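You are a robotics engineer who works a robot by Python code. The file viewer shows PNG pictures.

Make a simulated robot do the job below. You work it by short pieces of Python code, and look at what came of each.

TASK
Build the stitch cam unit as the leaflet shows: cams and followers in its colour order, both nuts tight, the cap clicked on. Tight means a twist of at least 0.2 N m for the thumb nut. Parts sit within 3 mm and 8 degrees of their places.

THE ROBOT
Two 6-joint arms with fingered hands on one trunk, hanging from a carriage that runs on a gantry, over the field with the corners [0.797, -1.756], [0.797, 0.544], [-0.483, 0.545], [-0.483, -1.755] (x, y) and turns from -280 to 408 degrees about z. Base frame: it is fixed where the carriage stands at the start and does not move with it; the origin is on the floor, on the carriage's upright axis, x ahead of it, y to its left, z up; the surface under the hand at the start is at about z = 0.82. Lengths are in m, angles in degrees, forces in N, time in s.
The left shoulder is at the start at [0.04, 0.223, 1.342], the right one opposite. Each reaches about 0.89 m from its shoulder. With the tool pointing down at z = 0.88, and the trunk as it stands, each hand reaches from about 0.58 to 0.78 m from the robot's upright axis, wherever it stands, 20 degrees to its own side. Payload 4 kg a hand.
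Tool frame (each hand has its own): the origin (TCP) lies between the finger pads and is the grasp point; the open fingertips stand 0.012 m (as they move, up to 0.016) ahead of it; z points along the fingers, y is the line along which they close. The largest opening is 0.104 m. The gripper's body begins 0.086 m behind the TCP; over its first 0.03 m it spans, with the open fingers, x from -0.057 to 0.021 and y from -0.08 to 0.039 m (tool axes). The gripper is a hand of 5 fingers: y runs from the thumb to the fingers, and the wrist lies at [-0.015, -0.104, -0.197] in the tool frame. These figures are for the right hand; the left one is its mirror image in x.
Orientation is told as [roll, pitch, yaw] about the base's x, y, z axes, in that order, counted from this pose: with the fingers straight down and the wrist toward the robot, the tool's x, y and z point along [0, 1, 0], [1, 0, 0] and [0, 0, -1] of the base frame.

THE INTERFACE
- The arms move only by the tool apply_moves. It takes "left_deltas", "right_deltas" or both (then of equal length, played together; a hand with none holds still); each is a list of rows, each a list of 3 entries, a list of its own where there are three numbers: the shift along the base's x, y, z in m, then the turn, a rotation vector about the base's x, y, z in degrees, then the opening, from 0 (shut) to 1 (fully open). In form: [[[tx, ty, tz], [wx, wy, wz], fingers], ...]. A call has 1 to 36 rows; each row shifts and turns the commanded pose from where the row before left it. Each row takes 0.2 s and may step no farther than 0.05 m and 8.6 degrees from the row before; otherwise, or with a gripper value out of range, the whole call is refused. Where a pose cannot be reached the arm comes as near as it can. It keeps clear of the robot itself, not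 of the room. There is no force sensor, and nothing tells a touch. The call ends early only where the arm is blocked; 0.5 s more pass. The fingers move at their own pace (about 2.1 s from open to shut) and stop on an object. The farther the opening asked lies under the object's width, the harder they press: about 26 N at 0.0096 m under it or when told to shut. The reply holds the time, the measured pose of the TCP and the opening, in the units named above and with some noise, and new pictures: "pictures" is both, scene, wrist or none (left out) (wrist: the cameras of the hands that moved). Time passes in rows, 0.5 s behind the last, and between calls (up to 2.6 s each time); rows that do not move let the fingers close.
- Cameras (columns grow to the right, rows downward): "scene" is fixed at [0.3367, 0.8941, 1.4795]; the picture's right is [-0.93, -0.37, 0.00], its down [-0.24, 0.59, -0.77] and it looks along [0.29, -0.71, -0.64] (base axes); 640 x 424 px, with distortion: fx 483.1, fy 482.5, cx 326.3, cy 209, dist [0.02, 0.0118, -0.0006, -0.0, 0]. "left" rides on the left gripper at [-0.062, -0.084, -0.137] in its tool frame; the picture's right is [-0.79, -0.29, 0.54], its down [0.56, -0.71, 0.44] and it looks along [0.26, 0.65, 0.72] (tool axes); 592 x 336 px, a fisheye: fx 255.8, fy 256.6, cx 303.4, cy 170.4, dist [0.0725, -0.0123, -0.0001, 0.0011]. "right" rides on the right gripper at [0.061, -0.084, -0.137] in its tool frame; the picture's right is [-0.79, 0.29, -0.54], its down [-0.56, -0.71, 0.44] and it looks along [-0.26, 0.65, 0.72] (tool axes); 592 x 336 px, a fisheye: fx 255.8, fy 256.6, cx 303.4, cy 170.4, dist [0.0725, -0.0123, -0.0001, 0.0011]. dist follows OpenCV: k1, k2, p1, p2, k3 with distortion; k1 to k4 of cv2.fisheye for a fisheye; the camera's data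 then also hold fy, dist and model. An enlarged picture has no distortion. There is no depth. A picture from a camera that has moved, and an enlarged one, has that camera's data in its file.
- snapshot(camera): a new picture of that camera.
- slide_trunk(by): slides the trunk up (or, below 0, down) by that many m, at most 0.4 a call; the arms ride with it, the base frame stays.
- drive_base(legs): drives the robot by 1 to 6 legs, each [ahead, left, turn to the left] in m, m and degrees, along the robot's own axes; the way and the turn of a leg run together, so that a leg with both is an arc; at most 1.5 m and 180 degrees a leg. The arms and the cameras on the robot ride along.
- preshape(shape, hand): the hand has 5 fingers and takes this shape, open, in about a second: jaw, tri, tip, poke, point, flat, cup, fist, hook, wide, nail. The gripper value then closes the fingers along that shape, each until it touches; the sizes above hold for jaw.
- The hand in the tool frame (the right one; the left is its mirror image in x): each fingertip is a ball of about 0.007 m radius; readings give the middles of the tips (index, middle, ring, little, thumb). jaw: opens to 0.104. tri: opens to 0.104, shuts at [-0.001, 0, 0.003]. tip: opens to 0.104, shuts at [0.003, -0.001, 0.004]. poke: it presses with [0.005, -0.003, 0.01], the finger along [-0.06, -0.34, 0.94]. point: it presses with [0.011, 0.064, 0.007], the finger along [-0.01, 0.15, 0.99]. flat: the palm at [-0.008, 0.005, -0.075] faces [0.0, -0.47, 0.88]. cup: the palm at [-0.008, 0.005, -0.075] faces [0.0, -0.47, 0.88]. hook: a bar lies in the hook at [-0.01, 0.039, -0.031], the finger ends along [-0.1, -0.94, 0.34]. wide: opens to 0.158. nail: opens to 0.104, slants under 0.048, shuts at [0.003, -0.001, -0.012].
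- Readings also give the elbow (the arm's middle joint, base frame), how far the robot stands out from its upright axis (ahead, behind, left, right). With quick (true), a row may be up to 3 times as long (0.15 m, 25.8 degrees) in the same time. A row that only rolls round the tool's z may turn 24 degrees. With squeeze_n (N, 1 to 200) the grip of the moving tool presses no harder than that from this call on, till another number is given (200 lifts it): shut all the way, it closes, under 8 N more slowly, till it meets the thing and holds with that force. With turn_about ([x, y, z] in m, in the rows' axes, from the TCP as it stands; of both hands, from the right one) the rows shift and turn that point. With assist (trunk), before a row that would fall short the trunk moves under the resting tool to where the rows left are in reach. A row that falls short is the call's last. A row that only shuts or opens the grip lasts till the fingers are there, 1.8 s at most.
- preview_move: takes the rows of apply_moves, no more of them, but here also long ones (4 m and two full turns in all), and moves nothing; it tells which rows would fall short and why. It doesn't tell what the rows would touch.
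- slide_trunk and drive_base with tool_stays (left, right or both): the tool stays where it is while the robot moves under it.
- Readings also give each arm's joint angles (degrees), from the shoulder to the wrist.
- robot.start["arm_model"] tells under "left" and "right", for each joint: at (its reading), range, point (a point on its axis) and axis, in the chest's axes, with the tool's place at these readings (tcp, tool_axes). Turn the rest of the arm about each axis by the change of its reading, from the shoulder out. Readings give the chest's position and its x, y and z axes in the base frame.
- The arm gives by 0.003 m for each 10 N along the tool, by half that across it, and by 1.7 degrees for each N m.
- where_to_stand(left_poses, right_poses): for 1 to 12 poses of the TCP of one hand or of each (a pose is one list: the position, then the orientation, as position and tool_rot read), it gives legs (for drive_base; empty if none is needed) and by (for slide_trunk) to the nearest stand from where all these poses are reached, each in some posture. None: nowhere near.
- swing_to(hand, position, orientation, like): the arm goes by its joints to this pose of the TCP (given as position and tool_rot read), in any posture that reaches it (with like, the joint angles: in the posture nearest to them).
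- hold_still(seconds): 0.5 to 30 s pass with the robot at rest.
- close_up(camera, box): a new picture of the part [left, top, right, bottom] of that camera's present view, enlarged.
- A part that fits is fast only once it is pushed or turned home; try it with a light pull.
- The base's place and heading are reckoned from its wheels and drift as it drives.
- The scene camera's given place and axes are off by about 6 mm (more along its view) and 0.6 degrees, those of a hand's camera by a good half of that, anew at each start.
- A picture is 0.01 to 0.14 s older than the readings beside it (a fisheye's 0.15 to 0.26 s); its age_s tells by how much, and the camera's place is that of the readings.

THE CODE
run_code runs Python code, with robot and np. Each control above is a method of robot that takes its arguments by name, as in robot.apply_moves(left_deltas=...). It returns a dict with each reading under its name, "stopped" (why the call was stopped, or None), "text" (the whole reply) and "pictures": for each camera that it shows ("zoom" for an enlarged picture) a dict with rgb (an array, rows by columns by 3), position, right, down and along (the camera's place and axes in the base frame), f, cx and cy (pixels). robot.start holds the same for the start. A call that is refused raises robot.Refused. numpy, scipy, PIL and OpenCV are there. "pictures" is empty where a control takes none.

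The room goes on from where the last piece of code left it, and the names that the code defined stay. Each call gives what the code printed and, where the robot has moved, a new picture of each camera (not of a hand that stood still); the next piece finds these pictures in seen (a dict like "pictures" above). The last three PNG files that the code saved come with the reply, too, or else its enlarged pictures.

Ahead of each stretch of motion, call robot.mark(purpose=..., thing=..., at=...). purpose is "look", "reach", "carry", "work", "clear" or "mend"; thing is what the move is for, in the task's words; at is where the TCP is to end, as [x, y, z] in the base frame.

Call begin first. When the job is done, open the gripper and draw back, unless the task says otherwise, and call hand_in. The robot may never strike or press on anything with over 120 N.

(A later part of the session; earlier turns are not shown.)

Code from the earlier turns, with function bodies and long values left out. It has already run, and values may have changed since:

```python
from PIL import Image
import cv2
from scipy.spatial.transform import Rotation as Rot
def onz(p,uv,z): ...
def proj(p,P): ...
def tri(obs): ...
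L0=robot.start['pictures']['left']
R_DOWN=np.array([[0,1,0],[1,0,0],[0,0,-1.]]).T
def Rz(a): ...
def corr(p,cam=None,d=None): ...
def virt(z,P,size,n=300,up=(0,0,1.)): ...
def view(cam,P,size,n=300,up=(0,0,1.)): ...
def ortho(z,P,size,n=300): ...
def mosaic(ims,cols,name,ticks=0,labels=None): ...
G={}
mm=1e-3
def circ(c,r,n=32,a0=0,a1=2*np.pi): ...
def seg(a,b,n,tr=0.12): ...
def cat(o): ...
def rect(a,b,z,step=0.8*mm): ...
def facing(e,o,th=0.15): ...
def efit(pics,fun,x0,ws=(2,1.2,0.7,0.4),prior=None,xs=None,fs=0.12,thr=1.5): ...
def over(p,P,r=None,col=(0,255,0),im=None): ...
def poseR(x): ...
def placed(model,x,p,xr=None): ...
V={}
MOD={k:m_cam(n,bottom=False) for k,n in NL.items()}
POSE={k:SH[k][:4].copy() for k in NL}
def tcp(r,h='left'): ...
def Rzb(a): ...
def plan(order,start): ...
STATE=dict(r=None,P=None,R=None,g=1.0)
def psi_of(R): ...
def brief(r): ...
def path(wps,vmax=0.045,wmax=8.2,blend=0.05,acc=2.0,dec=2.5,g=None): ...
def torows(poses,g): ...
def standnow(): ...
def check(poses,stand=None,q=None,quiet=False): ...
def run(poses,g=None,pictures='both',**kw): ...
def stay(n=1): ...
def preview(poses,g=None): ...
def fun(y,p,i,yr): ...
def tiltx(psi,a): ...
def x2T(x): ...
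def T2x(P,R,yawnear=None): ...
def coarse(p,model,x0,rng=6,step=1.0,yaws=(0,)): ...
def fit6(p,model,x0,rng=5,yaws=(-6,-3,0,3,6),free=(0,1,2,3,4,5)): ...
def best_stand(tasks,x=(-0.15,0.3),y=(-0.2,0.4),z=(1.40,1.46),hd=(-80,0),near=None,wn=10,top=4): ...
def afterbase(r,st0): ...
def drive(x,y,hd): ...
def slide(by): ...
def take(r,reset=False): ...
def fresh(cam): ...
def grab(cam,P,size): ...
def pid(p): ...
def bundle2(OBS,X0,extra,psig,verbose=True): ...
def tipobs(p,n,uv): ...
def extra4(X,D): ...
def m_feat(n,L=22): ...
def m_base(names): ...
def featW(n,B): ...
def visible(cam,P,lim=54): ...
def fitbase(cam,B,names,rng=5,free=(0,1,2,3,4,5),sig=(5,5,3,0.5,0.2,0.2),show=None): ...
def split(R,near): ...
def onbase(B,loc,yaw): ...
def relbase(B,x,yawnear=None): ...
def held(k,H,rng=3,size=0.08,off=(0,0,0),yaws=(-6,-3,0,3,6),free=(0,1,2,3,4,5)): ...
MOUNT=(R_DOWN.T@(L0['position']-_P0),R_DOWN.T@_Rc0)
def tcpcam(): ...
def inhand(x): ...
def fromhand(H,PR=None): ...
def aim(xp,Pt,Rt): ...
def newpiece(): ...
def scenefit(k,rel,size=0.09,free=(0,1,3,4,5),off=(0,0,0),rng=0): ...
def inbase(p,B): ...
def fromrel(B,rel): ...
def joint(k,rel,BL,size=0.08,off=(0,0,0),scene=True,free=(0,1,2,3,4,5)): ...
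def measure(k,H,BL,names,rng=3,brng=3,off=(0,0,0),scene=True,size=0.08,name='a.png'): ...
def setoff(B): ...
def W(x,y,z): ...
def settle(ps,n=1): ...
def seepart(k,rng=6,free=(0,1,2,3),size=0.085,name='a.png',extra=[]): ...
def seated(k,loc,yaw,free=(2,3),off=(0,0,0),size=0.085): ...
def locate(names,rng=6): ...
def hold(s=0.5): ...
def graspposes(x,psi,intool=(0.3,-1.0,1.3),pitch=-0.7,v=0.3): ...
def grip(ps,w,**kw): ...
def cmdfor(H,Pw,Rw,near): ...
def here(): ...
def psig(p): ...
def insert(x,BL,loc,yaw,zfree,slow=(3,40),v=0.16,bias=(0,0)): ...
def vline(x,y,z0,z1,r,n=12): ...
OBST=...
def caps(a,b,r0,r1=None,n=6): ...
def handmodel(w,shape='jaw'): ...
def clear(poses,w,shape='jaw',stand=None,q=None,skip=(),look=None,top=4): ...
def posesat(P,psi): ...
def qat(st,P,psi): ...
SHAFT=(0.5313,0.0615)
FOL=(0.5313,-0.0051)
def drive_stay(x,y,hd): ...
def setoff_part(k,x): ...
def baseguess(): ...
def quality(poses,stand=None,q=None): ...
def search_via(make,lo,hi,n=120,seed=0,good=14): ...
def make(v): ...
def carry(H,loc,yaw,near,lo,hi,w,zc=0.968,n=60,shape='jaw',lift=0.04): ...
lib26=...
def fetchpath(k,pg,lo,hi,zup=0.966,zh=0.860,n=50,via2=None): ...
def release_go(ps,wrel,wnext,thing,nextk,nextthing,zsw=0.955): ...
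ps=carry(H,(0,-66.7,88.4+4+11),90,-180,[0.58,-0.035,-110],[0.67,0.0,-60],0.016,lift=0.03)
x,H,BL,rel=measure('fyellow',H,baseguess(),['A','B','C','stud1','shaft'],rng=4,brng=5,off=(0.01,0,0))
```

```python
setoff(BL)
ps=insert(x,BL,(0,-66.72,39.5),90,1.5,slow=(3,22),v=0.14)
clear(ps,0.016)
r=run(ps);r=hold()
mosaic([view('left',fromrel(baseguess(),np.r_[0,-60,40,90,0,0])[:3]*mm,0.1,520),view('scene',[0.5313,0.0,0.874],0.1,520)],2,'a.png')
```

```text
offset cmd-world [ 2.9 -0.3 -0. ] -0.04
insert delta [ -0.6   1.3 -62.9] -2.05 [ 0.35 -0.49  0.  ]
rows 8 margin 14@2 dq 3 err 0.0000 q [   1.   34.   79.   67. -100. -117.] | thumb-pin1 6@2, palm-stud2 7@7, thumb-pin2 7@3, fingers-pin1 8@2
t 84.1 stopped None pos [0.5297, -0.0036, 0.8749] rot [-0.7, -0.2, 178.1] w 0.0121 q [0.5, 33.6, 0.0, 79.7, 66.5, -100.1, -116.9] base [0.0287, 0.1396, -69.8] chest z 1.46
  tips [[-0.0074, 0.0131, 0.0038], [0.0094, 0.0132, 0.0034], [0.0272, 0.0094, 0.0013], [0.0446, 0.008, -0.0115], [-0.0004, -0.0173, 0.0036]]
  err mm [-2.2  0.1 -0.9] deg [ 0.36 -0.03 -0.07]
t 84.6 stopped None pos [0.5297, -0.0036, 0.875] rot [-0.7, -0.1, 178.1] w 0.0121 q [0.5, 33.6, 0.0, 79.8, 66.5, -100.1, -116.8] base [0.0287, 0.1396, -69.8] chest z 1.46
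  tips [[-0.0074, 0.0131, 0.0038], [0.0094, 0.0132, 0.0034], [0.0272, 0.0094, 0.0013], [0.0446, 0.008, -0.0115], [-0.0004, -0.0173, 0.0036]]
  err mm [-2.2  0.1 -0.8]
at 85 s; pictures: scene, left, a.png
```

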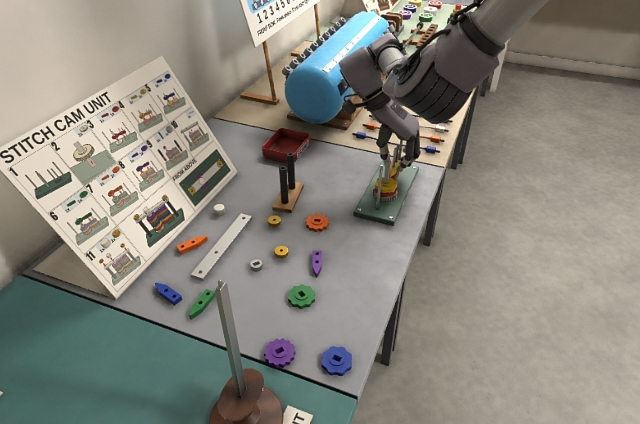

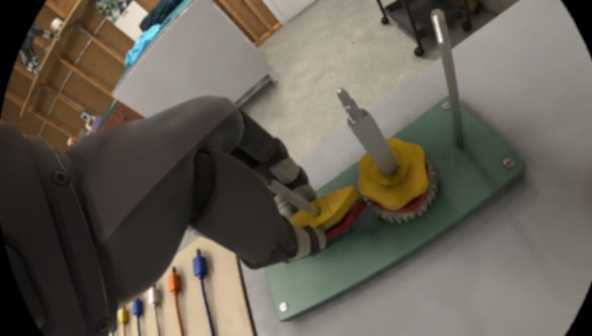

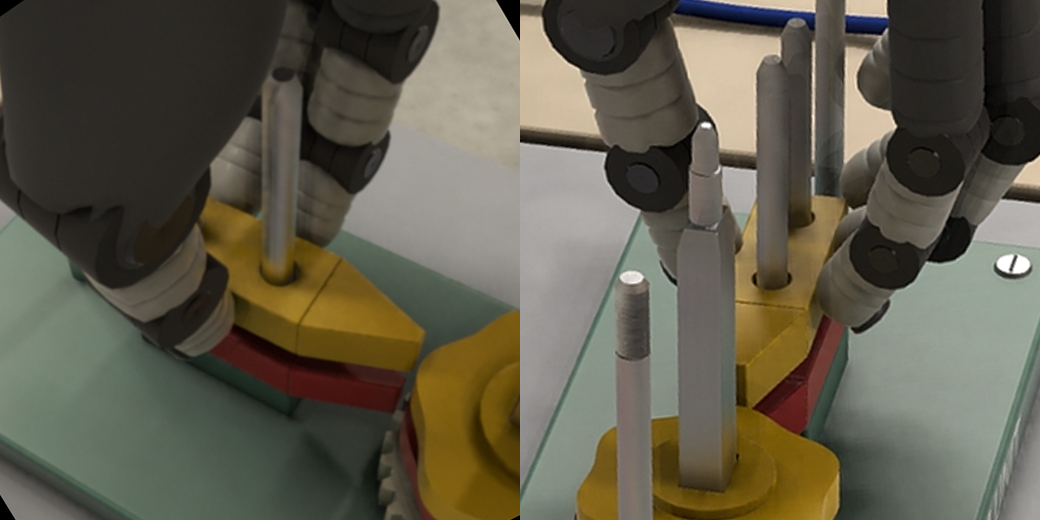

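```python
def pk(k,psi): return [([*(POSE[k][:2]*mm),z],psi) for z in (0.8325,0.89)]
def pl(xy,psi,zs=(0.885,0.965)): return [([*xy,z],psi) for z in zs]
rng_=dict(x=(-0.15,0.3),y=(0.0,0.54),z=(1.38,1.46),hd=(-100,-30),top=3)
now=standnow()
print('blue+fblue+green');best_stand(pk('blue',62.7)+pl(SHAFT,-22.5)+pk('fblue',-105.4)+pl(FOL,0)+pk('green',58)+pk('fgreen',-2.5)+pl(SHAFT,0),near=now,**rng_)
print('blue only');best_stand(pk('blue',62.7)+pl(SHAFT,-22.5),near=now,**rng_)
print('blue85');best_stand(pk('blue',85)+pl(SHAFT,0),near=now,**rng_)
print('fblue+green..');best_stand(pk('fblue',-105.4)+pl(FOL,0)+pk('green',58)+pk('fgreen',-2.5)+pl(SHAFT,0),near=now,**rng_)
print('fblue only');best_stand(pk('fblue',-105.4)+pl(FOL,0),near=now,**rng_)
print('picks');best_stand(pk('fblue',-105.4)+pk('blue',62.7),near=now,**rng_)
print('green..orange');best_stand(pl(FOL,0)+pk('green',58)+pk('fgreen',-2.5)+pl(SHAFT,0)+pk('orange',-90)+pl(SHAFT,-15),near=now,**rng_)
print('forange');best_stand(pk('forange',-32)+pl(FOL,-180,(0.9,0.96)),near=now,**rng_)
```

```text
blue+fblue+green
[  0.15   0.46   1.46 -75.  ] [17. 14. 12. 10. 22. 20. 11.  9. 17.  8. 16. 12. 11.  8.]
[  0.13   0.44   1.46 -70.  ] [19. 16. 11.  8. 12. 20.  9.  7. 19. 10. 21. 18.  9.  7.]
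[  0.13   0.46   1.46 -70.  ] [18. 14. 11.  8. 11. 26.  9.  7. 18.  9. 29. 22.  9.  7.]
blue only
[  0.01   0.16   1.46 -45.  ] [18. 15. 21. 21.]
[  0.03   0.18   1.46 -45.  ] [25. 17. 17. 15.]
[  0.01   0.14   1.46 -40.  ] [19. 21. 19. 18.]
blue85
[  0.01   0.16   1.46 -45.  ] [22. 22. 17. 15.]
[ -0.01   0.16   1.44 -45.  ] [19. 16. 19. 17.]
[ -0.01   0.18   1.46 -45.  ] [19. 24. 17. 16.]
fblue+green..
[  0.15   0.46   1.46 -75.  ] [22. 20. 11.  9. 17.  8. 16. 12. 11.  8.]
[  0.13   0.44   1.46 -70.  ] [12. 20.  9.  7. 19. 10. 21. 18.  9.  7.]
[  0.13   0.46   1.46 -70.  ] [11. 26.  9.  7. 18.  9. 29. 22.  9.  7.]
fblue only
[  0.11   0.5    1.42 -75.  ] [22. 12. 14. 13.]
[  0.13   0.52   1.44 -80.  ] [16. 13. 12. 16.]
[  0.13   0.46   1.44 -75.  ] [14. 16. 13. 11.]
picks
[  0.13   0.34   1.4  -55.  ] [25. 19. 21. 16.]
[  0.13   0.34   1.42 -55.  ] [16. 22. 22. 18.]
[  0.15   0.3    1.42 -50.  ] [19. 27. 20. 16.]
green..orange
[ -0.01   0.34   1.44 -60.  ] [17. 15. 26. 17. 18. 22. 20. 19. 30. 30. 22. 21.]
[ -0.03   0.34   1.44 -60.  ] [19. 18. 27. 18. 15. 22. 22. 21. 29. 30. 24. 24.]
[  0.01   0.4    1.46 -65.  ] [16. 16. 25. 16. 16. 19. 20. 19. 29. 30. 21. 20.]
forange
[  0.25   0.5    1.46 -85.  ] [18. 14. 20. 14.]
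[  0.27   0.5    1.46 -85.  ] [22. 14. 22. 14.]
[  0.29   0.5    1.46 -85.  ] [23. 15. 22. 14.]
at 85 s; pictures: none, as the robot has not moved
```

```python
def review(st,items):
    print(st)
    for nm,P,psi,w in items:
        print('  ',nm,psi,end=' ');clear(posesat(W(*P),psi),w,stand=st,q=qat(st,P,psi),look=np.array(P),top=2)
def pp(k,psi,w,z=0.8325): return (k,[*(POSE[k][:2]*mm),z],psi,w)
its=[pp('blue',62.7,.066),('shaft',[*SHAFT,0.958],-22.5,.045),pp('fblue',-105.4,.036),('fol',[*FOL,0.938],0,.016),pp('green',58,.066),('shaft',[*SHAFT,0.958],0,.045),pp('fgreen',-2.5,.036),pp('orange',-90,.066)]
review((0.15,0.46,1.46,-75),its)
review((-0.01,0.34,1.44,-60),its)
review((0.01,0.16,1.46,-45),its)
```

```text
(0.15, 0.46, 1.46, -75)
   blue 62.7 rows 1 margin 17@0 dq 0 err 0.0000 q [-38.  -6. 102. -29. -92. 142.] | fingers-pole 46@0, palm-pole 89@0 | sight arm 52, barrel 72, cam 136
   shaft -22.5 rows 1 margin 10@0 dq 0 err 0.0000 q [  5. -13.  89. -43. -73.  56.] | thumb-shaft 21@0, fingers-shaft 22@0 | sight arm 43, barrel 58, cam 124
   fblue -105.4 rows 1 margin 33@0 dq 0 err 0.0000 q [ -25.   56.   48.  131.  -52. -110.] | fingers-leaflet 48@0, thumb-leaflet 73@0 | sight arm 85, barrel 62, cam 42
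   fol 0 rows 1 margin 10@0 dq 0 err 0.0000 q [ 23. -13.  60. -49. -80.  87.] | fingers-pin1 11@0, thumb-pin1 14@0 | sight arm 49, barrel 76, cam 142
   green 58 rows 1 margin 17@0 dq 0 err 0.0000 q [-21.   6.  92. -20. -98. 136.] | fingers-pole 101@0, arm-pole 106@0 | sight arm 23, barrel 77, cam 142
   shaft 0 rows 1 margin 9@0 dq 0 err 0.0000 q [ 11. -14.  81. -50. -84.  79.] | thumb-shaft 21@0, fingers-shaft 22@0 | sight arm 53, barrel 74, cam 141
   fgreen -2.5 rows 1 margin 23@0 dq 0 err 0.0000 q [-43.  34.  87. -18. -45. 109.] | arm-pole -21@0, barrel-pole 96@0 | sight arm -39, barrel 19, cam 86
   orange -90 rows 1 margin 48@0 dq 0 err 0.0000 q [-13.  25.  88.  40. -40. -24.] | arm-pole 19@0, fingers-sp1 22@0 | sight arm -47, barrel 39, cam 28
(-0.01, 0.34, 1.44, -60)
   blue 62.7 rows 1 margin 27@0 dq 0 err 0.0000 q [-36.  24. 100.  -7. -88. 135.] | fingers-pole 46@0, palm-pole 89@0 | sight arm 104, barrel 72, cam 136
   shaft -22.5 rows 1 margin 23@0 dq 0 err 0.0000 q [  8.  -0.  93. -23. -71.  39.] | thumb-shaft 21@0, fingers-shaft 22@0 | sight arm 89, barrel 58, cam 124
   fblue -105.4 rows 1 margin 14@0 dq 0 err 0.2952 q [  20.   49.   18.   95. -101. -109.] | fingers-leaflet 48@0, thumb-leaflet 73@0 | sight arm 49, barrel 62, cam 42
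   fol 0 rows 1 margin 16@0 dq 0 err 0.0000 q [ 22.  -7.  67. -40. -73.  68.] | fingers-pin1 11@0, thumb-pin1 14@0 | sight arm 123, barrel 76, cam 142
   green 58 rows 1 margin 27@0 dq 0 err 0.0000 q [-13.  24.  82.  -8. -88. 121.] | fingers-pole 101@0, palm-pole 135@0 | sight arm 116, barrel 77, cam 142
   shaft 0 rows 1 margin 19@0 dq 0 err 0.0000 q [ 12.  -4.  85. -36. -79.  61.] | thumb-shaft 21@0, fingers-shaft 22@0 | sight arm 116, barrel 74, cam 141
   fgreen -2.5 rows 1 margin 47@0 dq 0 err 0.0000 q [-19.  44.  61.  11. -28.  69.] | arm-pole 40@0, barrel-pole 96@0 | sight arm 48, barrel 19, cam 86
   orange -90 rows 1 margin 57@0 dq 0 err 0.0000 q [  8.  34.  64.  67. -53. -60.] | fingers-sp1 22@0, palm-sp1 25@0 | sight arm 18, barrel 39, cam 28
(0.01, 0.16, 1.46, -45)
   blue 62.7 rows 1 margin 26@0 dq 0 err 0.0000 q [-40.  31.  91.  -7. -69. 128.] | fingers-pole 46@0, palm-pole 89@0 | sight arm 136, barrel 72, cam 136
   shaft -22.5 rows 1 margin 21@0 dq 0 err 0.0000 q [ -6.  -2. 107. -16. -66.  24.] | thumb-shaft 21@0, fingers-shaft 22@0 | sight arm 103, barrel 58, cam 124
   fblue -105.4 rows 1 margin -6@0 dq 0 err 0.3800 q [  19.   46.   34.   90. -121. -112.] | fingers-leaflet 48@0, thumb-leaflet 73@0 | sight arm 124, barrel 62, cam 42
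   fol 0 rows 1 margin 10@0 dq 0 err 0.0000 q [  4. -13.  87. -41. -66.  51.] | fingers-pin1 11@0, thumb-pin1 14@0 | sight arm 135, barrel 76, cam 142
   green 58 rows 1 margin 42@0 dq 0 err 0.0000 q [-17.  27.  79. -10. -73. 112.] | fingers-pole 101@0, palm-pole 135@0 | sight arm 142, barrel 77, cam 142
   shaft 0 rows 1 margin 15@0 dq 0 err 0.0000 q [ -3.  -8. 101. -34. -71.  46.] | thumb-shaft 21@0, fingers-shaft 22@0 | sight arm 131, barrel 74, cam 141
   fgreen -2.5 rows 1 margin 42@0 dq 0 err 0.0000 q [ -3.  43.  44.  42. -20.  17.] | arm-pole 85@0, barrel-pole 96@0 | sight arm 48, barrel 19, cam 86
   orange -90 rows 1 margin 55@0 dq 0 err 0.0000 q [  8.  34.  60.  73. -60. -77.] | fingers-sp1 22@0, palm-sp1 25@0 | sight arm 44, barrel 39, cam 28
at 85 s; pictures: none, as the robot has not moved
```

```python
def camat(P,psi,pitch=-0.7):
    R=Rot.from_rotvec(np.radians(tiltx(psi,pitch))).as_matrix()@Rz(psi)@R_DOWN;p={k:v for k,v in L0.items()};p['position']=np.array(P)+R@MOUNT[0];p['right'],p['down'],p['along']=(R@MOUNT[1]).T;return corr(p,'left')
c1=camat([0.4911,0.3972,0.860],7.2);c2=camat([0.529,0.222,0.859],25)
print('figure top',tri([(c1,(78,42)),(c2,(94,24))]),'foot',onz(c1,(172,100),0.83),onz(c2,(176,83),0.83))
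```

```text
figure top (array([1.0186, 0.7767, 1.1197]), [np.float64(0.0034397155483770155), np.float64(0.0034397155483769093)]) foot [0.989  0.7274 0.83  ] [0.9904 0.7272 0.83  ]
at 85 s; pictures: none, as the robot has not moved
```

```python
OBST['figure']=vline(1.0,0.75,0.83,1.12,0.06)
lib27=r'''
import copy
class Sim:
    """try moves on a copy of the state"""
    def __enter__(s): s.keep=dict(STATE);STATE['r']=copy.copy(STATE['r']);return s
    def __exit__(s,*a): STATE.clear();STATE.update(s.keep)
    def go(s,ps,w=None,**kw):
        if w is None:
            st=standnow();q=q6(STATE['r']['left_joint angles'])
            for p,R,_ in ps: q,e=ik('left',*tochest(p,R,st),q,it=20,clip=False)
        else: q=clear(ps,w,**kw)
        STATE['P'],STATE['R'],STATE['psi']=ps[-1];q7=np.zeros(7);q7[JI]=q;STATE['r']['left_joint angles']=q7
    def drive(s,st1,w=None):
        st0=standnow();st1=np.array(st1,float);P,R,psi=STATE['P'],STATE['R'],STATE['psi'];m=(9,None)
        for t in np.linspace(0,1,9):
            st=st0+(st1-st0)*t;dh=st[3]-st0[3];pose=(Rz(dh)@(P-st0[:3])+st[:3],Rz(dh)@R,psi+dh)
            if w is not None:
                pts=fk('left',q6(STATE['r']['left_joint angles']),True)[2]@Rz(st[3]).T+st[:3]
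                S={k:np.c_[v[:,:3]@pose[1].T+pose[0],v[:,3]] for k,v in handmodel(w).items()};S['arm']=np.vstack([caps(pts[1],pts[2],0.06,0.07,10),caps(pts[2],pts[4],0.06,0.045,12)])
                for a,A in S.items():
                    for b,Bq in OBST.items():
                        d=(np.linalg.norm(A[:,None,:3]-Bq[None,:,:3],axis=2)-A[:,3:4]-Bq[None,:,3]).min()
                        if d<m[0]: m=(d,a,b)
        STATE['P'],STATE['R'],STATE['psi']=pose;STATE['r']['chest position']=list(st1[:3]);STATE['r']['robot x, y, heading']=[st1[0],st1[1],st1[3]]
        if w is not None: print('drive ->',np.round(pose[0],3),round(pose[2]),'nearest %.0f'%(m[0]/mm),m[1:])
'''
exec(lib27)
c=POSE['fblue'][:3]*mm
for B in ((0.15,0.32,1.46,-50),(0.2,0.26,1.46,-45),(0.2,0.3,1.46,-45),(0.24,0.2,1.46,-35),(0.2,0.36,1.46,-55)):
    print(B)
    with Sim() as s:
        s.go(path([([*STATE['P'][:2],0.968],STATE['psi'],0.8,here())]))
        s.drive(B,0.036)
        s.go(path([(W(c[0]-0.01,c[1]-0.01,0.95),-110),(W(c[0],c[1],0.86),-105.4),(W(c[0],c[1],0.8325),-105.4)]),0.036)
        s.go(path([([*STATE['P'][:2],0.968],STATE['psi'])]),0.016)
        s.drive((-0.01,0.34,1.46,-60),0.016)
        s.go(path([(W(0.58,0.12,0.968),-50),(W(*FOL,0.968),0),(W(*FOL,0.938),0)]),0.016)
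```

```text
(0.15, 0.32, 1.46, -50)
drive -> [0.673 0.355 0.968] -162 nearest 16 ('fingers', 'shaft')
rows 11 margin 17@0 dq 27 err 0.0318 q [  17.   44.   25.   88.  -75. -118.] | fingers-leaflet 48@10, arm-pole 50@0, thumb-leaflet 73@10, palm-leaflet 78@10
rows 6 margin -35@5 dq 24 err 0.0007 q [  70.   54.  -33.   54.  -72. -140.] | fingers-leaflet 50@0, thumb-leaflet 77@0, palm-leaflet 82@0, barrel-leaflet 87@0
drive -> [0.661 0.382 0.968] -115 nearest 112 ('fingers', 'leaflet')
rows 17 margin -101@16 dq 24 err 0.0000 q [  78.   -0.  -61.  265.  -32. -210.] | fingers-pin1 11@16, thumb-pin1 14@16, fingers-pin2 15@16, fingers-shaft 16@16
(0.2, 0.26, 1.46, -45)
drive -> [0.718 0.34  0.968] -157 nearest 17 ('fingers', 'shaft')
rows 11 margin 17@0 dq 12 err 0.0000 q [   3.   46.   43.   94.  -72. -113.] | fingers-leaflet 48@10, arm-pole 56@0, thumb-leaflet 73@10, palm-leaflet 78@10
rows 6 margin 35@5 dq 11 err 0.0000 q [-31.  76.  80. 128. -54. -99.] | fingers-leaflet 50@0, arm-pole 62@0, thumb-leaflet 77@0, palm-leaflet 82@0
drive -> [0.629 0.394 0.968] -120 nearest 94 ('cam', 'pole')
rows 18 margin 16@16 dq 21 err 0.0000 q [ 22.  -7.  63. -41. -70.  71.] | fingers-pin1 11@17, thumb-pin1 14@17, fingers-pin2 15@17, fingers-shaft 16@17
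(0.2, 0.3, 1.46, -45)
drive -> [0.718 0.38  0.968] -157 nearest 15 ('fingers', 'shaft')
rows 11 margin 16@0 dq 11 err 0.0000 q [   1.   45.   51.   91.  -70. -106.] | arm-pole 41@9, fingers-leaflet 48@10, thumb-leaflet 73@10, palm-leaflet 78@10
rows 6 margin 40@5 dq 9 err 0.0000 q [-26.  72.  85. 118. -54. -89.] | arm-pole 41@0, fingers-leaflet 50@0, thumb-leaflet 77@0, palm-leaflet 82@0
drive -> [0.619 0.355 0.968] -120 nearest 112 ('fingers', 'leaflet')
rows 18 margin 16@16 dq 17 err 0.0000 q [ 22.  -7.  63. -41. -70.  71.] | fingers-pin1 11@17, thumb-pin1 14@17, fingers-pin2 15@17, fingers-shaft 16@17
(0.24, 0.2, 1.46, -35)
drive -> [0.736 0.369 0.968] -147 nearest 18 ('fingers', 'shaft')
rows 9 margin 17@0 dq 13 err 0.0000 q [   8.   43.   44.   85.  -77. -115.] | fingers-leaflet 48@8, arm-pole 57@6, thumb-leaflet 73@8, palm-leaflet 78@8
rows 6 margin 38@0 dq 11 err 0.0000 q [-19.  68.  82. 111. -66. -95.] | fingers-leaflet 50@0, arm-pole 58@1, thumb-leaflet 77@0, palm-leaflet 82@0
drive -> [0.618 0.353 0.968] -130 nearest 112 ('fingers', 'leaflet')
rows 19 margin 16@17 dq 15 err 0.0000 q [ 22.  -7.  63. -41. -70.  71.] | fingers-pin1 11@18, thumb-pin1 14@18, fingers-pin2 15@18, fingers-shaft 16@18
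(0.2, 0.36, 1.46, -55)
drive -> [0.724 0.349 0.968] -167 nearest 16 ('fingers', 'shaft')
rows 12 margin 17@0 dq 10 err 0.0000 q [ -15.   50.   62.  104.  -57. -100.] | fingers-leaflet 48@11, arm-pole 56@0, thumb-leaflet 73@11, palm-leaflet 78@11
rows 6 margin -6@5 dq 21 err 0.0000 q [ -56.   93.   82.  170.  -36. -119.] | fingers-leaflet 50@0, arm-pole 68@0, thumb-leaflet 77@0, palm-leaflet 82@0
drive -> [0.602 0.405 0.968] -110 nearest 72 ('cam', 'pole')
rows 17 margin -5@0 dq 54 err 0.0000 q [ 22.  -7.  63. -41. -70.  71.] | fingers-pin1 11@16, thumb-pin1 14@16, fingers-pin2 15@16, thumb-shaft 16@11
at 85 s; pictures: none, as the robot has not moved
```

```python
robot.mark(purpose='clear',thing='yellow follower',at=[0.531,-0.005,0.975])
r=run(stay(1),0.036/0.104,pictures='none')
r=run(path([([*STATE['P'][:2],0.975],STATE['psi'],0.8,here())],acc=1.5,dec=1.5),pictures='none')
robot.mark(purpose='reach',thing='blue follower',at=[c[0],c[1],0.833])
r=drive(0.21,0.26,-44)
Pm,Rm=tcpcam();Pr=tcp(r)[0];print(Pm,Pr,STATE['P'],r['left_elbow'])
mosaic([seated('fyellow',(0,-66.7,33),90,free=(0,2,3),off=(0,0.02,0),size=0.1)],1,'a.png')
```

```text
t 86.0 stopped None pos [0.5298, -0.0035, 0.8751] rot [-0.7, -0.1, 178.1] w 0.0349 q [0.5, 33.6, 0.0, 79.8, 66.5, -100.1, -116.8] base [0.0287, 0.1396, -69.8] chest z 1.46
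  tips [[-0.0088, 0.0249, 0.004], [0.0099, 0.0249, 0.0039], [0.0284, 0.0256, -0.0005], [0.0481, 0.0254, -0.0127], [-0.0006, -0.0259, 0.0026]]
  err mm [-2.1  0.2 -0.7] deg [ 0.36 -0.13 -0.07]
t 87.5 stopped None pos [0.5282, -0.0042, 0.9745] rot [-0.7, -0.1, 178.1] w 0.0351 q [-6.0, 47.7, 0.0, 99.6, 83.4, -99.9, -101.3] base [0.0287, 0.1396, -69.8] chest z 1.46
  tips [[-0.0088, 0.0249, 0.004], [0.0099, 0.0249, 0.0039], [0.0284, 0.0256, -0.0005], [0.0477, 0.0264, -0.0113], [-0.0006, -0.0259, 0.0026]]
  err mm [-3.7 -0.5 -0.5] deg [ 0.36 -0.13 -0.07]
ride vs reading mm [ 2.7 -0.8 -0.7]
t 89.3 stopped None pos [0.7247, 0.3423, 0.9756] rot [-0.6, 0.0, -156.5] w 0.0351 q [-5.9, 47.7, 0.0, 99.5, 83.4, -99.9, -101.4] base [0.2091, 0.2587, -44.5] chest z 1.4599
  tips [[-0.0088, 0.0249, 0.004], [0.0099, 0.0249, 0.0039], [0.0284, 0.0256, -0.0005], [0.0477, 0.0264, -0.0113], [-0.0006, -0.0259, 0.0026]]
[0.7264 0.3432 0.974 ] [0.7247 0.3423 0.9756] [0.7274 0.3415 0.9749] [0.5773, 0.5636, 1.2274]
fyellow seated [  0.54 -66.7   33.34  89.31   0.     0.  ] [(0.6, 0.075)]
at 89 s; pictures: scene, right, left, a.png
```

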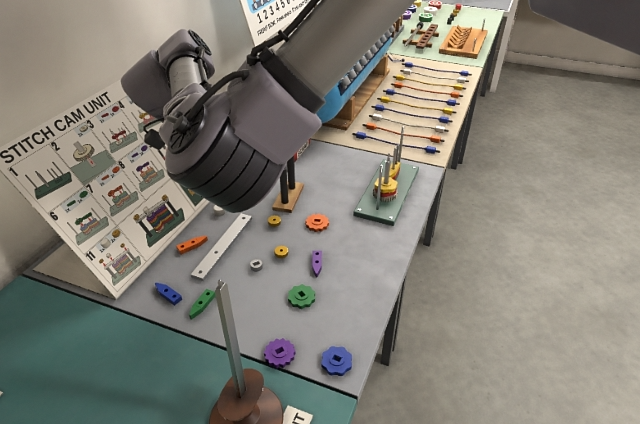

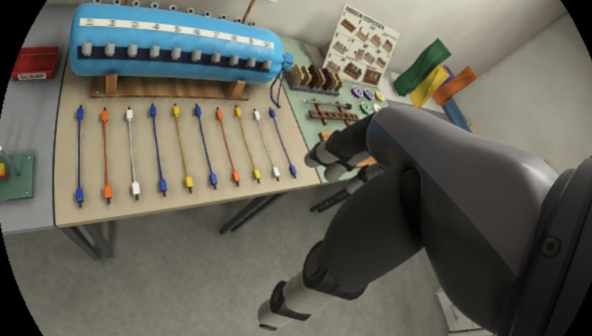

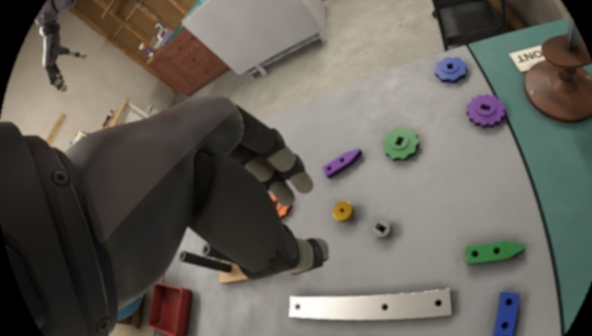

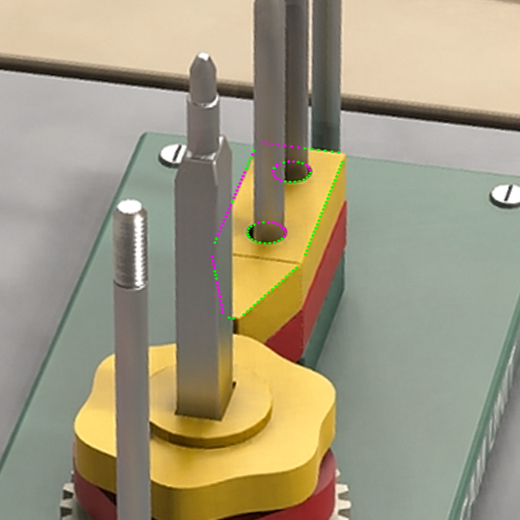

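```python
y=locate(['green','fpurple','fgreen','purple','blue'],rng=8)
c0=POSE['green'][:3];Ry=Rot.from_rotvec(np.radians(y[3:])).as_matrix()
Bw=T2x((Ry@(-c0)+c0+y[:3])*mm,Ry)   # the world frame in the hand camera's frame
Pw=poseR(Bw).T@(tcpcam()[0]-Bw[:3]*mm);STATE['off']=STATE['P']-Pw;STATE['dyaw']=STATE['psi']-split(poseR(Bw).T@tcpcam()[1],STATE['psi'])[0];print('off',STATE['off'],STATE['dyaw'])
def wview(P,size,n=440): return inbase(view('left',poseR(Bw)@np.array(P)+Bw[:3]*mm,size,n),Bw)
def m_collar(R=11.,a=12.8,b=8.8,h=11.,sil=True):
    top=cat([rect(a*mm,b*mm,0,0.6*mm),circ((0,0,0),R*mm,48)])
    return lambda o:cat([top,facing(circ((0,0,-h*mm),R*mm,48),o,0.5)])
def m_nut(R=13.4,r=3.3,h=10.):
    pts=[(R*mm*np.cos(a),R*mm*np.sin(a)) for a in np.arange(12)*np.pi/6]
    side=lambda z:cat([seg([*pts[i],z],[*pts[(i+1)%12],z],5,0.15) for i in range(12)])
    top=cat([circ((0,0,0),r*mm,24),side(0)]);bot=side(-h*mm)
    return lambda o:cat([top,facing(bot,o,0.5)])
ims=[]
for k,P in (('collar',[0.696,0.359,0.831]),('nut1',[0.669,0.3085,0.830])):
    pics=[wview(P,0.04),view('scene',P,0.04,440)];V[k]=pics;ims+=[p['rgb'] for p in pics]
mosaic(ims,2,'a.png',ticks=20)
```

```text
green [ 2.44  0.55 -0.58 -0.05] [(0.91, 0.07)]
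   fpurple [ 0.98 -0.48 -2.88  0.27] [(0.85, 0.07)]
   fgreen [ 1.88  0.79 -3.96  0.13] [(0.71, 0.078)]
   purple [2.89 0.48 0.31 0.4 ] [(0.87, 0.079)]
   blue [ 2.62  0.7  -0.34  0.2 ] [(0.86, 0.039)]
world in cam frame [ 2.38  0.57 -0.61  0.11 -0.   -0.05] res 2.4
off [ 0.0033 -0.0015  0.0002] -0.09018927345695715
at 89 s; pictures: a.png
```

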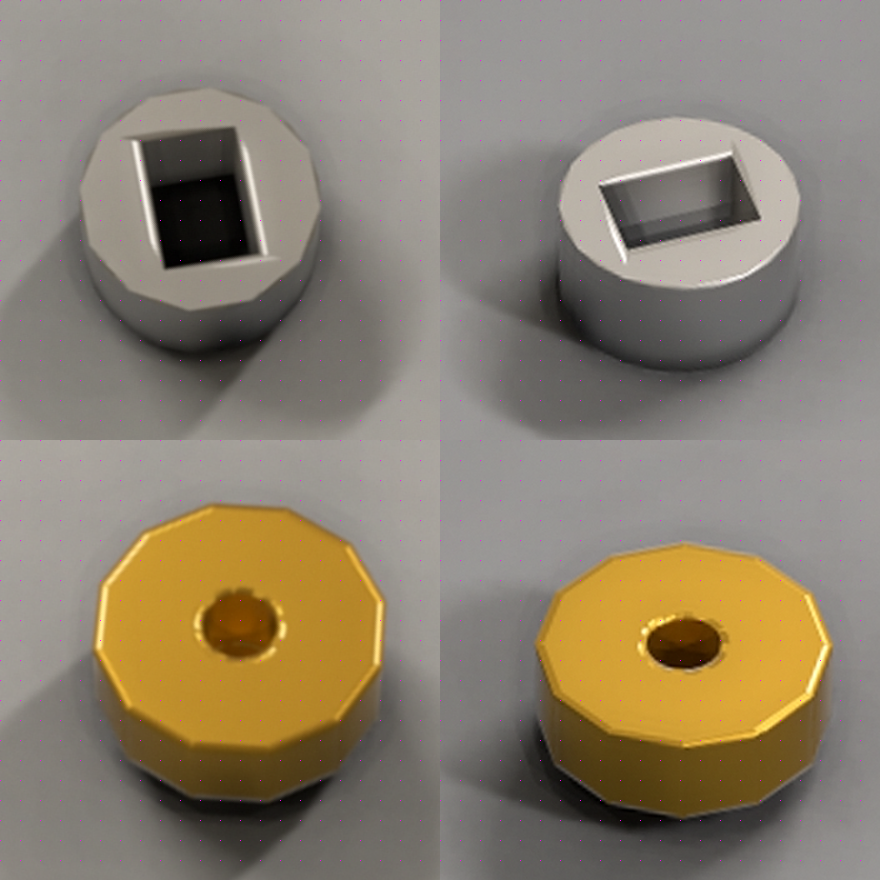

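```python
ims=[]
P=tri([(V['collar'][0],(200,198)),(V['collar'][1],(239,202))])[0]
fun=lambda y,p,i,yr:placed(m_collar(y[4],12.8,8.8,y[5]),y[:4],p,yr[:4])
def m_collar(R=11.,a=12.8,b=8.8,h=11.):
    top=cat([rect(12.8*mm,8.8*mm,0,0.6*mm),circ((0,0,0),R*mm,48)])
    def m(o):
        an=np.arctan2(o[1],o[0]);return cat([top,circ((0,0,-h*mm),R*mm,16,an-1,an+1)])
    return m
y,info,sd,rr=efit(V['collar'],fun,np.r_[P/mm,51,10.9,11],ws=(0.8,0.6,0.4));print('collar',np.round(y,2),info);POSE['collar']=y[:4].copy();MOD['collar']=m_collar(y[4],h=y[5])
ims+=[over(p,fun(y,p,0,y)[0],r_) for p,r_ in zip(V['collar'],rr)]
P=tri([(V['nut1'][0],(240,184)),(V['nut1'][1],(244,204))])[0]
yaw=np.degrees(np.arctan2(*(onz(V['nut1'][1],(392,206),P[2])-P)[[1,0]]))%30
def m_nut(R=13.3,r=3.4,h=10.):
    pts=[(R*mm*np.cos(a),R*mm*np.sin(a)) for a in np.arange(12)*np.pi/6]
    side=lambda z,I:[seg([*pts[i%12],z],[*pts[(i+1)%12],z],5,0.15) for i in I]
    top=cat([circ((0,0,0),r*mm,24)]+side(0,range(12)))
    def m(o):
        i=int(np.round(np.arctan2(o[1],o[0])/(np.pi/6)));return cat([top]+side(-h*mm,range(i-2,i+2)))
    return m
fun=lambda y,p,i,yr:placed(m_nut(*y[4:7]),y[:4],p,yr[:4])
y,info,sd,rr=efit(V['nut1'],fun,np.r_[P/mm,yaw,13.3,3.4,9.5],ws=(0.8,0.6,0.4));print('nut1',np.round(y,2),info);POSE['nut1']=y[:4].copy();MOD['nut1']=MOD['nut2']=m_nut(*y[4:7])
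ims+=[over(p,fun(y,p,0,y)[0],r_) for p,r_ in zip(V['nut1'],rr)]
mosaic([cv2.resize(i,(300,300),interpolation=cv2.INTER_AREA) for i in ims],4,'a.png')
pb=[wview([0.787,0.333,0.826],0.21,1100),corr(G['bridge','scene'])]
print(tri([(pb[0],proj(pb[0],np.array([0.787,0.333,0.826]))),(pb[1],proj(pb[1],np.array([0.787,0.333,0.826])))])[0])
mosaic([ortho(p,[0.787,0.333,0.826],0.22,880)[340:540] for p in pb],1,'b.png',ticks=20)
```

```text
collar [695.58 356.32 831.26  51.65  10.88  11.03] [(0.85, 0.082), (0.96, 0.06)]
nut1 [666.54 308.51 833.18  28.84  13.26   3.35   9.3 ] [(0.73, 0.111), (0.9, 0.076)]
[0.787 0.333 0.826]
at 89 s; pictures: a.png, b.png
```

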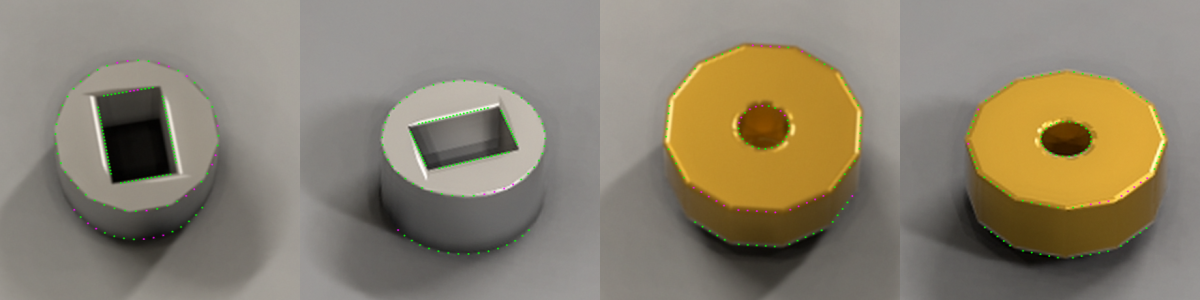

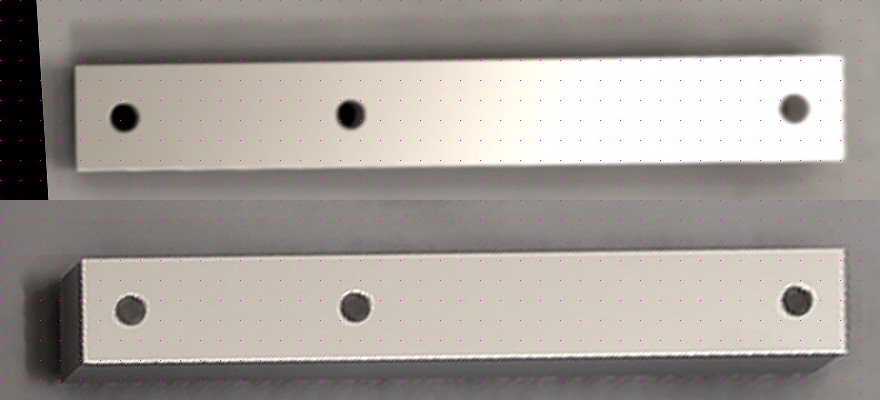

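```python
def m_bridge(w=13.,e=12.,r=3.6,h=8.,bottom=True):
    # origin: the shaft's hole, on the top face; x toward the short end
    a,b=(56.2+e)*mm,-(109.6+e)*mm;w=w*mm;pts=[(a,w),(b,w),(b,-w),(a,-w)];ns=[70,12,70,12]
    top=cat([circ((c_*mm,0,0),r*mm,24) for c_ in (56.2,0,-109.6)]+[seg([*pts[i],0],[*pts[(i+1)%4],0],ns[i],0.03 if ns[i]>20 else 0.1) for i in range(4)])
    def m(o):
        if not bottom: return top
        s=np.sign(o[1]);return cat([top,seg([a,s*w,-h*mm],[b,s*w,-h*mm],40,0.03)])
    return m
pb[1]=virt(pb[1],[0.787,0.333,0.826],0.2,1000)
hs=[tri([(p,proj(p,np.array([0.787-(v-99.5)*0.00025,0.333-(u-439.5)*0.00025,0.826]))) for p,(u,v) in zip(pb,uv)])[0] for uv in (((124,117),(130,110)),((350,114),(355,107)),((794,108),(797,100)))]
print(np.array(hs)/mm)
d=hs[0]-hs[2];fun=lambda y,p,i,yr:placed(m_bridge(*y[4:8]),y[:4],p,yr[:4])
y,info,sd,rr=efit(pb,fun,np.r_[hs[1]/mm,np.degrees(np.arctan2(d[1],d[0])),13,12,3.6,hs[1][2]/mm-820.2],ws=(1.2,0.8,0.5));print('bridge',np.round(y,2),info)
POSE['bridge']=y[:4].copy();BR=y[4:8].copy();MOD['bridge']=m_bridge(*BR)
c=POSE['fblue'][:3]*mm;pg=POSE['fblue'][3]-90+STATE['dyaw']
ps=path([(W(c[0]-0.01,c[1]-0.015,0.93),pg-5,1,tiltx(pg,-0.7)),(W(c[0],c[1],0.89),pg,0.8,tiltx(pg,-0.7)),(W(c[0],c[1],0.860),pg,0.7,tiltx(pg,-0.7))],blend=0.03)
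clear(ps,0.036);preview(ps)
```

```text
[[782.6712 412.1206 828.428 ]
 [783.4018 356.1157 828.482 ]
 [784.8727 246.4225 828.9303]]
bridge [783.29 355.79 828.65  90.79  13.14  12.3    3.37   7.43] [(0.82, 0.058), (0.8, 0.059)]
rows 10 margin 17@0 dq 9 err 0.0000 q [  -8.   51.   58.  101.  -69. -106.] | arm-pole 60@0, fingers-leaflet 62@9, thumb-leaflet 80@9, palm-leaflet 92@9
every row is in reach
left fingertips at the last pose, as now bent (base frame): [[0.787, 0.456, 0.857], [0.804, 0.451, 0.856], [0.821, 0.445, 0.86], [0.84, 0.44, 0.872], [0.808, 0.503, 0.857]]
at 89 s; pictures: scene
```

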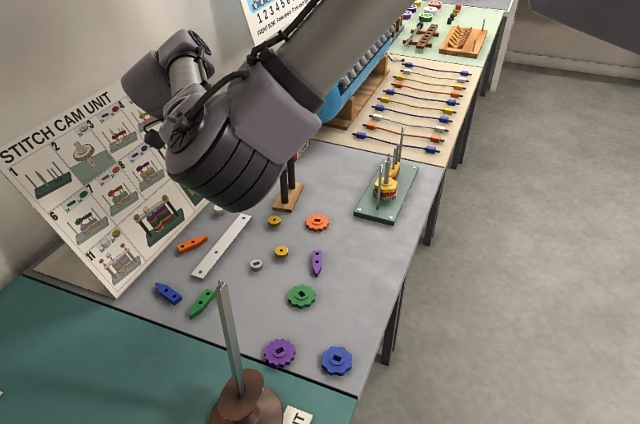

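```python
robot.mark(purpose='reach',thing='blue follower',at=[c[0],c[1],0.833])
r=run(ps);r=hold();print(r['left_elbow'])
x=seepart('fblue')
```

```text
t 91.8 stopped None pos [0.8016, 0.479, 0.8606] rot [-0.4, -0.7, -105.5] w 0.0351 q [-8.3, 51.6, 0.0, 58.3, 101.1, -68.7, -105.4] base [0.2096, 0.2591, -44.5] chest z 1.4599
  tips [[-0.0088, 0.0249, 0.004], [0.0099, 0.0249, 0.0039], [0.0284, 0.0256, -0.0005], [0.0477, 0.0264, -0.0113], [-0.0006, -0.0259, 0.0026]]
  err mm [-2.5  2.6  0.4] deg [ 0.11  0.39 -0.  ]
t 92.3 stopped None pos [0.8017, 0.4789, 0.8607] rot [-0.4, -0.7, -105.6] w 0.0351 q [-8.3, 51.6, 0.0, 58.5, 101.0, -68.6, -105.4] base [0.2096, 0.2591, -44.5] chest z 1.4599
  tips [[-0.0088, 0.0249, 0.004], [0.0099, 0.0249, 0.0039], [0.0284, 0.0256, -0.0005], [0.0477, 0.0264, -0.0113], [-0.0006, -0.0259, 0.0026]]
  err mm [-2.4  2.5  0.5]
[0.5823, 0.5798, 1.2439]
fblue [802.34 477.09 828.75 -15.45   0.     0.  ] vs plan [-0.34 -2.11 -1.92 -0.04] [(0.5, 0.072)] sd [0.05 0.18 0.29 0.1 ] in tool [ 0.38  1.79 30.77]
at 92 s; pictures: scene, left, a.png
```

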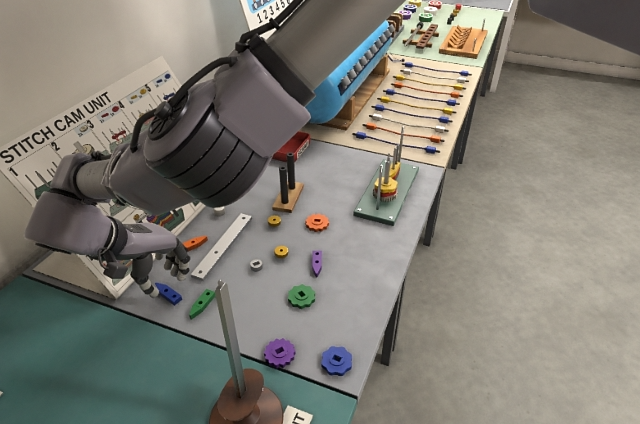

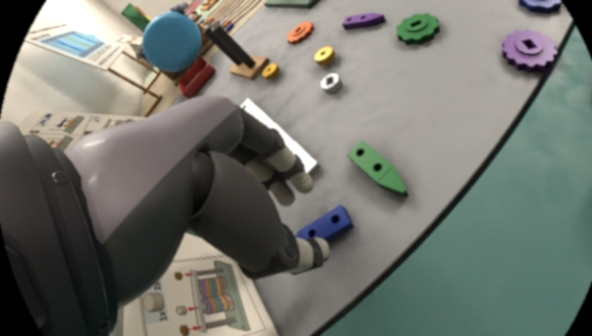

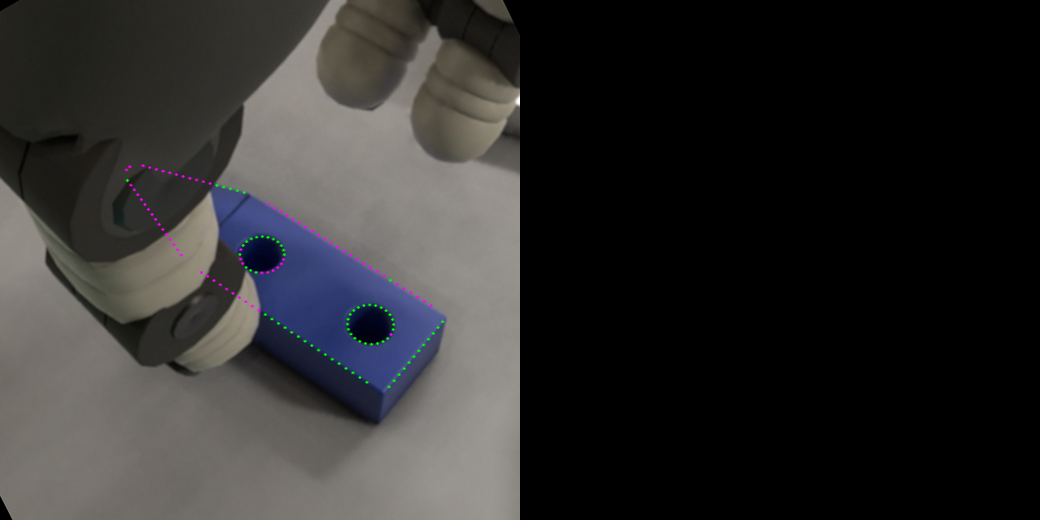

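```python
y=locate(['fblue','fgreen','green','fpurple','orange','collar'],rng=5)
x0=POSE['fblue'].copy();x0[:3]+=y[:3]
p=view('left',x0[:3]*mm,0.085,520);x,info,rr,sd=fit6(p,MOD['fblue'],x0,1,yaws=(0,),free=(0,1,3));print(x,info,inhand(x)[0]/mm)
Image.fromarray(over(p,placed(MOD['fblue'],x,p)[0],rr[0])).save('a.png')
```

```text
fblue [ 1.59 -0.88 -2.55 -0.08] [(0.52, 0.086)]
   fgreen [ 1.28  0.03 -1.12  0.35] [(0.82, 0.056)]
   green [ 1.13  0.55 -1.08 -0.16] [(0.83, 0.042)]
   fpurple [-0.05 -1.34 -2.1   0.3 ] [(0.9, 0.041)]
   orange [ 1.21  1.43 -0.3   0.37] [(0.88, 0.061)]
   collar [ 0.8  -0.24 -1.39 -0.9 ] [(0.9, 0.043)]
world in cam frame [ 1.27 -0.04 -1.18 -0.08 -0.03 -0.11] res 2.3
[802.1822 477.8118 829.9841 -15.2944   0.       0.    ] [(0.52, 0.088)] [ 0.0304  1.1508 29.5384]
at 92 s; pictures: a.png
```

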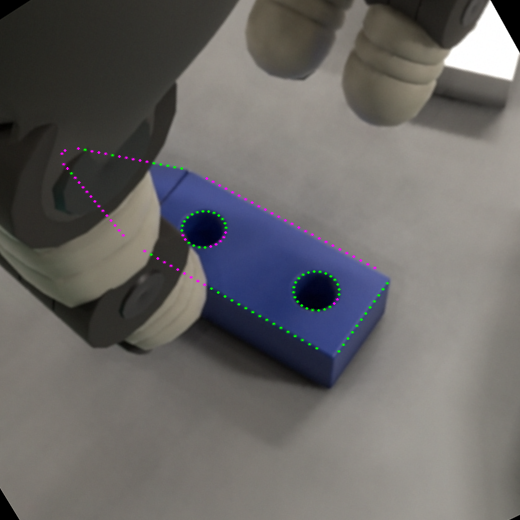

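```python
setoff_part('fblue',x)
ps,H=graspposes(x,x[3]-90,intool=(-5,-0.8,1.6));clear(ps,0.036)
r=grip(ps,0.0135)
H=(np.array([-5,-1.3,1.6])*mm,H[1])
robot.mark(purpose='carry',thing='blue follower',at=[0.531,0.0,0.88])
ps=path([([*STATE['P'][:2],0.87],STATE['psi'],0.45,here()),(STATE['P']+[-0.02,-0.06,0.135],STATE['psi']+20,1,tiltx(STATE['psi']+20,-0.7))],blend=0.02)
with Sim() as s:
    s.go(ps,0.016);s.drive((-0.01,0.34,1.46,-60),0.016)
    s.go(path([(W(0.58,0.12,0.968),-50),(W(*FOL,0.968),0),(W(*FOL,0.938),0)]),0.016)
Image.fromarray(view('left',tcpcam()[0],0.085,520)['rgb']).save('a.png')
```

```text
offset [ 2.8 -2.9 -0.5] 0.17
grasp delta [  4.1  -3.5 -27.9] 0.3
rows 4 margin 43@3 dq 5 err 0.0000 q [   1.   46.   45.   95.  -72. -112.] | fingers-leaflet 44@3, arm-pole 62@0, thumb-leaflet 69@3, palm-leaflet 74@3
!! clock: 94.4
left_position: [0.8054, 0.4758, 0.8323]
left_tool_rot: [0.0, -0.5, -105.6]
left_gripper_width: 0.0172
left_shape: jaw
left_fingertips: [[-0.0063, 0.0146, 0.0034], [0.0106, 0.0154, 0.004], [0.0268, 0.0106, -0.0005], [0.0451, 0.0108, -0.012], [0.0003, -0.0141, 0.0023]]
left_joint angles: [0.6, 46.5, 0.0, 46.2, 94.9, -71.4, -111.9]
left_elbow: [0.5913, 0.5433, 1.2235]
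right_position: [0.2861, -0.3602, 1.2048]
right_tool_rot: [0.0, 0.0, -44.5]
right_gripper_width: 0.1037
right_shape: jaw
right_fingertips: [[0.0109, 0.057, 0.0029], [-0.0099, 0.0589, 0.0039], [-0.0305, 0.059, 0.0004], [-0.0545, 0.0557, -0.0183], [-0.0001, -0.0591, 0.0027]]
right_joint angles: [-32.4, 114.1, 0.0, 125.9,
t 94.4 stopped None pos [0.8054, 0.4758, 0.8323] rot [0.0, -0.5, -105.6] w 0.0172 q [0.6, 46.5, 0.0, 46.2, 94.9, -71.4, -111.9] base [0.2096, 0.2591, -44.5] chest z 1.4599
  tips [[-0.0063, 0.0146, 0.0034], [0.0106, 0.0154, 0.004], [0.0268, 0.0106, -0.0005], [0.0451, 0.0108, -0.012], [0.0003, -0.0141, 0.0023]]
  err mm [-2.8  2.9  0. ] deg [ 0.35  0.19 -0.36]
rows 7 margin 21@6 dq 16 err 0.0000 q [-45.  86.  97. 137. -22. -81.] | fingers-leaflet 44@0, arm-pole 62@1, thumb-leaflet 72@0, palm-leaflet 77@0
drive -> [0.589 0.336 0.967] -101 nearest 119 ('fingers', 'leaflet')
rows 15 margin 16@13 dq 35 err 0.0000 q [ 22.  -7.  63. -41. -70.  71.] | fingers-pin1 11@14, thumb-pin1 14@14, fingers-pin2 15@14, thumb-shaft 16@10
at 94 s; pictures: scene, left, a.png
```

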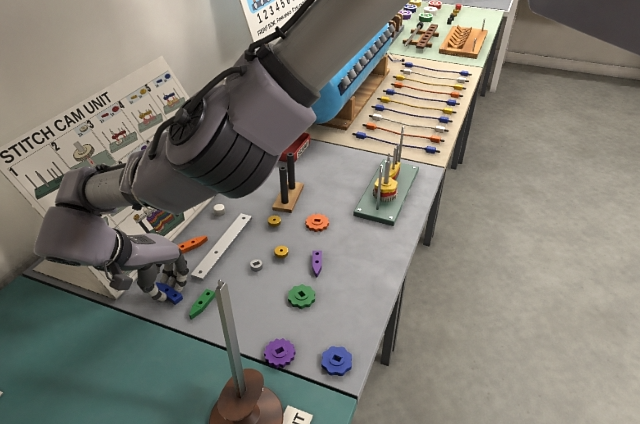

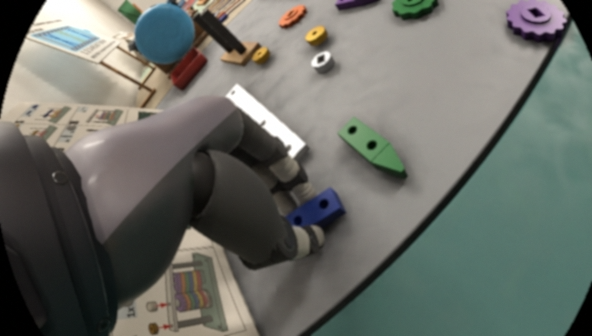

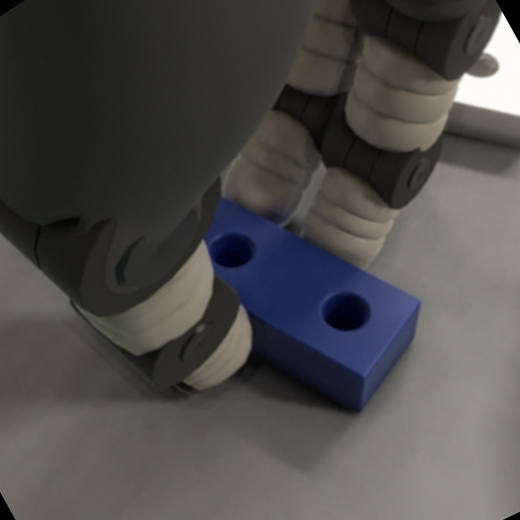

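```python
def recenter():
    d=(tcp(STATE['r'])[0]+tcpcam()[0])/2-STATE['P'];STATE['P']=STATE['P']+d;STATE['off']=STATE['off']+d
recenter()
ps=path([([*STATE['P'][:2],0.87],STATE['psi'],0.45,here()),(STATE['P']+[0.0,-0.04,0.135],STATE['psi'],1,here())],blend=0.02)
with Sim() as s:
    s.go(ps,0.016);s.drive((-0.01,0.34,1.46,-60),0.016)
    ps2=carry(H,(0,-66.7,88.4+4+11),90,0,[0.55,0.08,-110],[0.68,0.28,-30],0.016,lift=0.001)
robot.mark(purpose='carry',thing='blue follower',at=[0.531,0.0,0.88])
r=run(ps,pictures='none')
r=drive(-0.01,0.34,-60)
```

```text
rows 7 margin 38@6 dq 10 err 0.0000 q [-28.  73.  86. 120. -53. -91.] | fingers-leaflet 44@0, arm-pole 61@1, thumb-leaflet 72@0, palm-leaflet 76@0
drive -> [0.612 0.354 0.967] -121 nearest 110 ('fingers', 'leaflet')
to [0.5331 0.0003 0.9384] 0.2
via [   0.623    0.28  -110.   ] margin 16 dq 15 rows 19 length 0.38
rows 19 margin 16@16 dq 15 err 0.0000 q [ 21.  -7.  65. -42. -70.  71.] | thumb-pin1 12@18, fingers-pin1 13@18, fingers-shaft 14@18, thumb-shaft 16@12 | sight arm 128, barrel 77, cam 144
t 96.3 stopped None pos [0.8072, 0.435, 0.9677] rot [0.0, -0.5, -105.5] w 0.0147 q [-27.0, 72.5, 0.0, 86.1, 118.1, -53.2, -89.5] base [0.2096, 0.2591, -44.5] chest z 1.4599
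  tips [[-0.0063, 0.0146, 0.0034], [0.0099, 0.0142, 0.0032], [0.028, 0.0104, -0.0002], [0.0449, 0.0096, -0.012], [0.0007, -0.0153, 0.0028]]
  err mm [ 1.3 -1.3  0.8] deg [ 0.35  0.19 -0.26]
ride vs reading mm [-0.5  0.9 -0.7]
t 98.6 stopped None pos [0.6141, 0.3523, 0.9671] rot [0.1, -0.5, -121.1] w 0.0122 q [-26.9, 72.4, 0.0, 85.9, 118.0, -53.3, -89.6] base [-0.0093, 0.3375, -60.2] chest z 1.4594
  tips [[-0.0063, 0.0146, 0.0034], [0.0099, 0.0142, 0.0032], [0.028, 0.0104, -0.0002], [0.0449, 0.0096, -0.012], [0.0008, -0.0165, 0.004]]
at 99 s; pictures: scene, right, left
```

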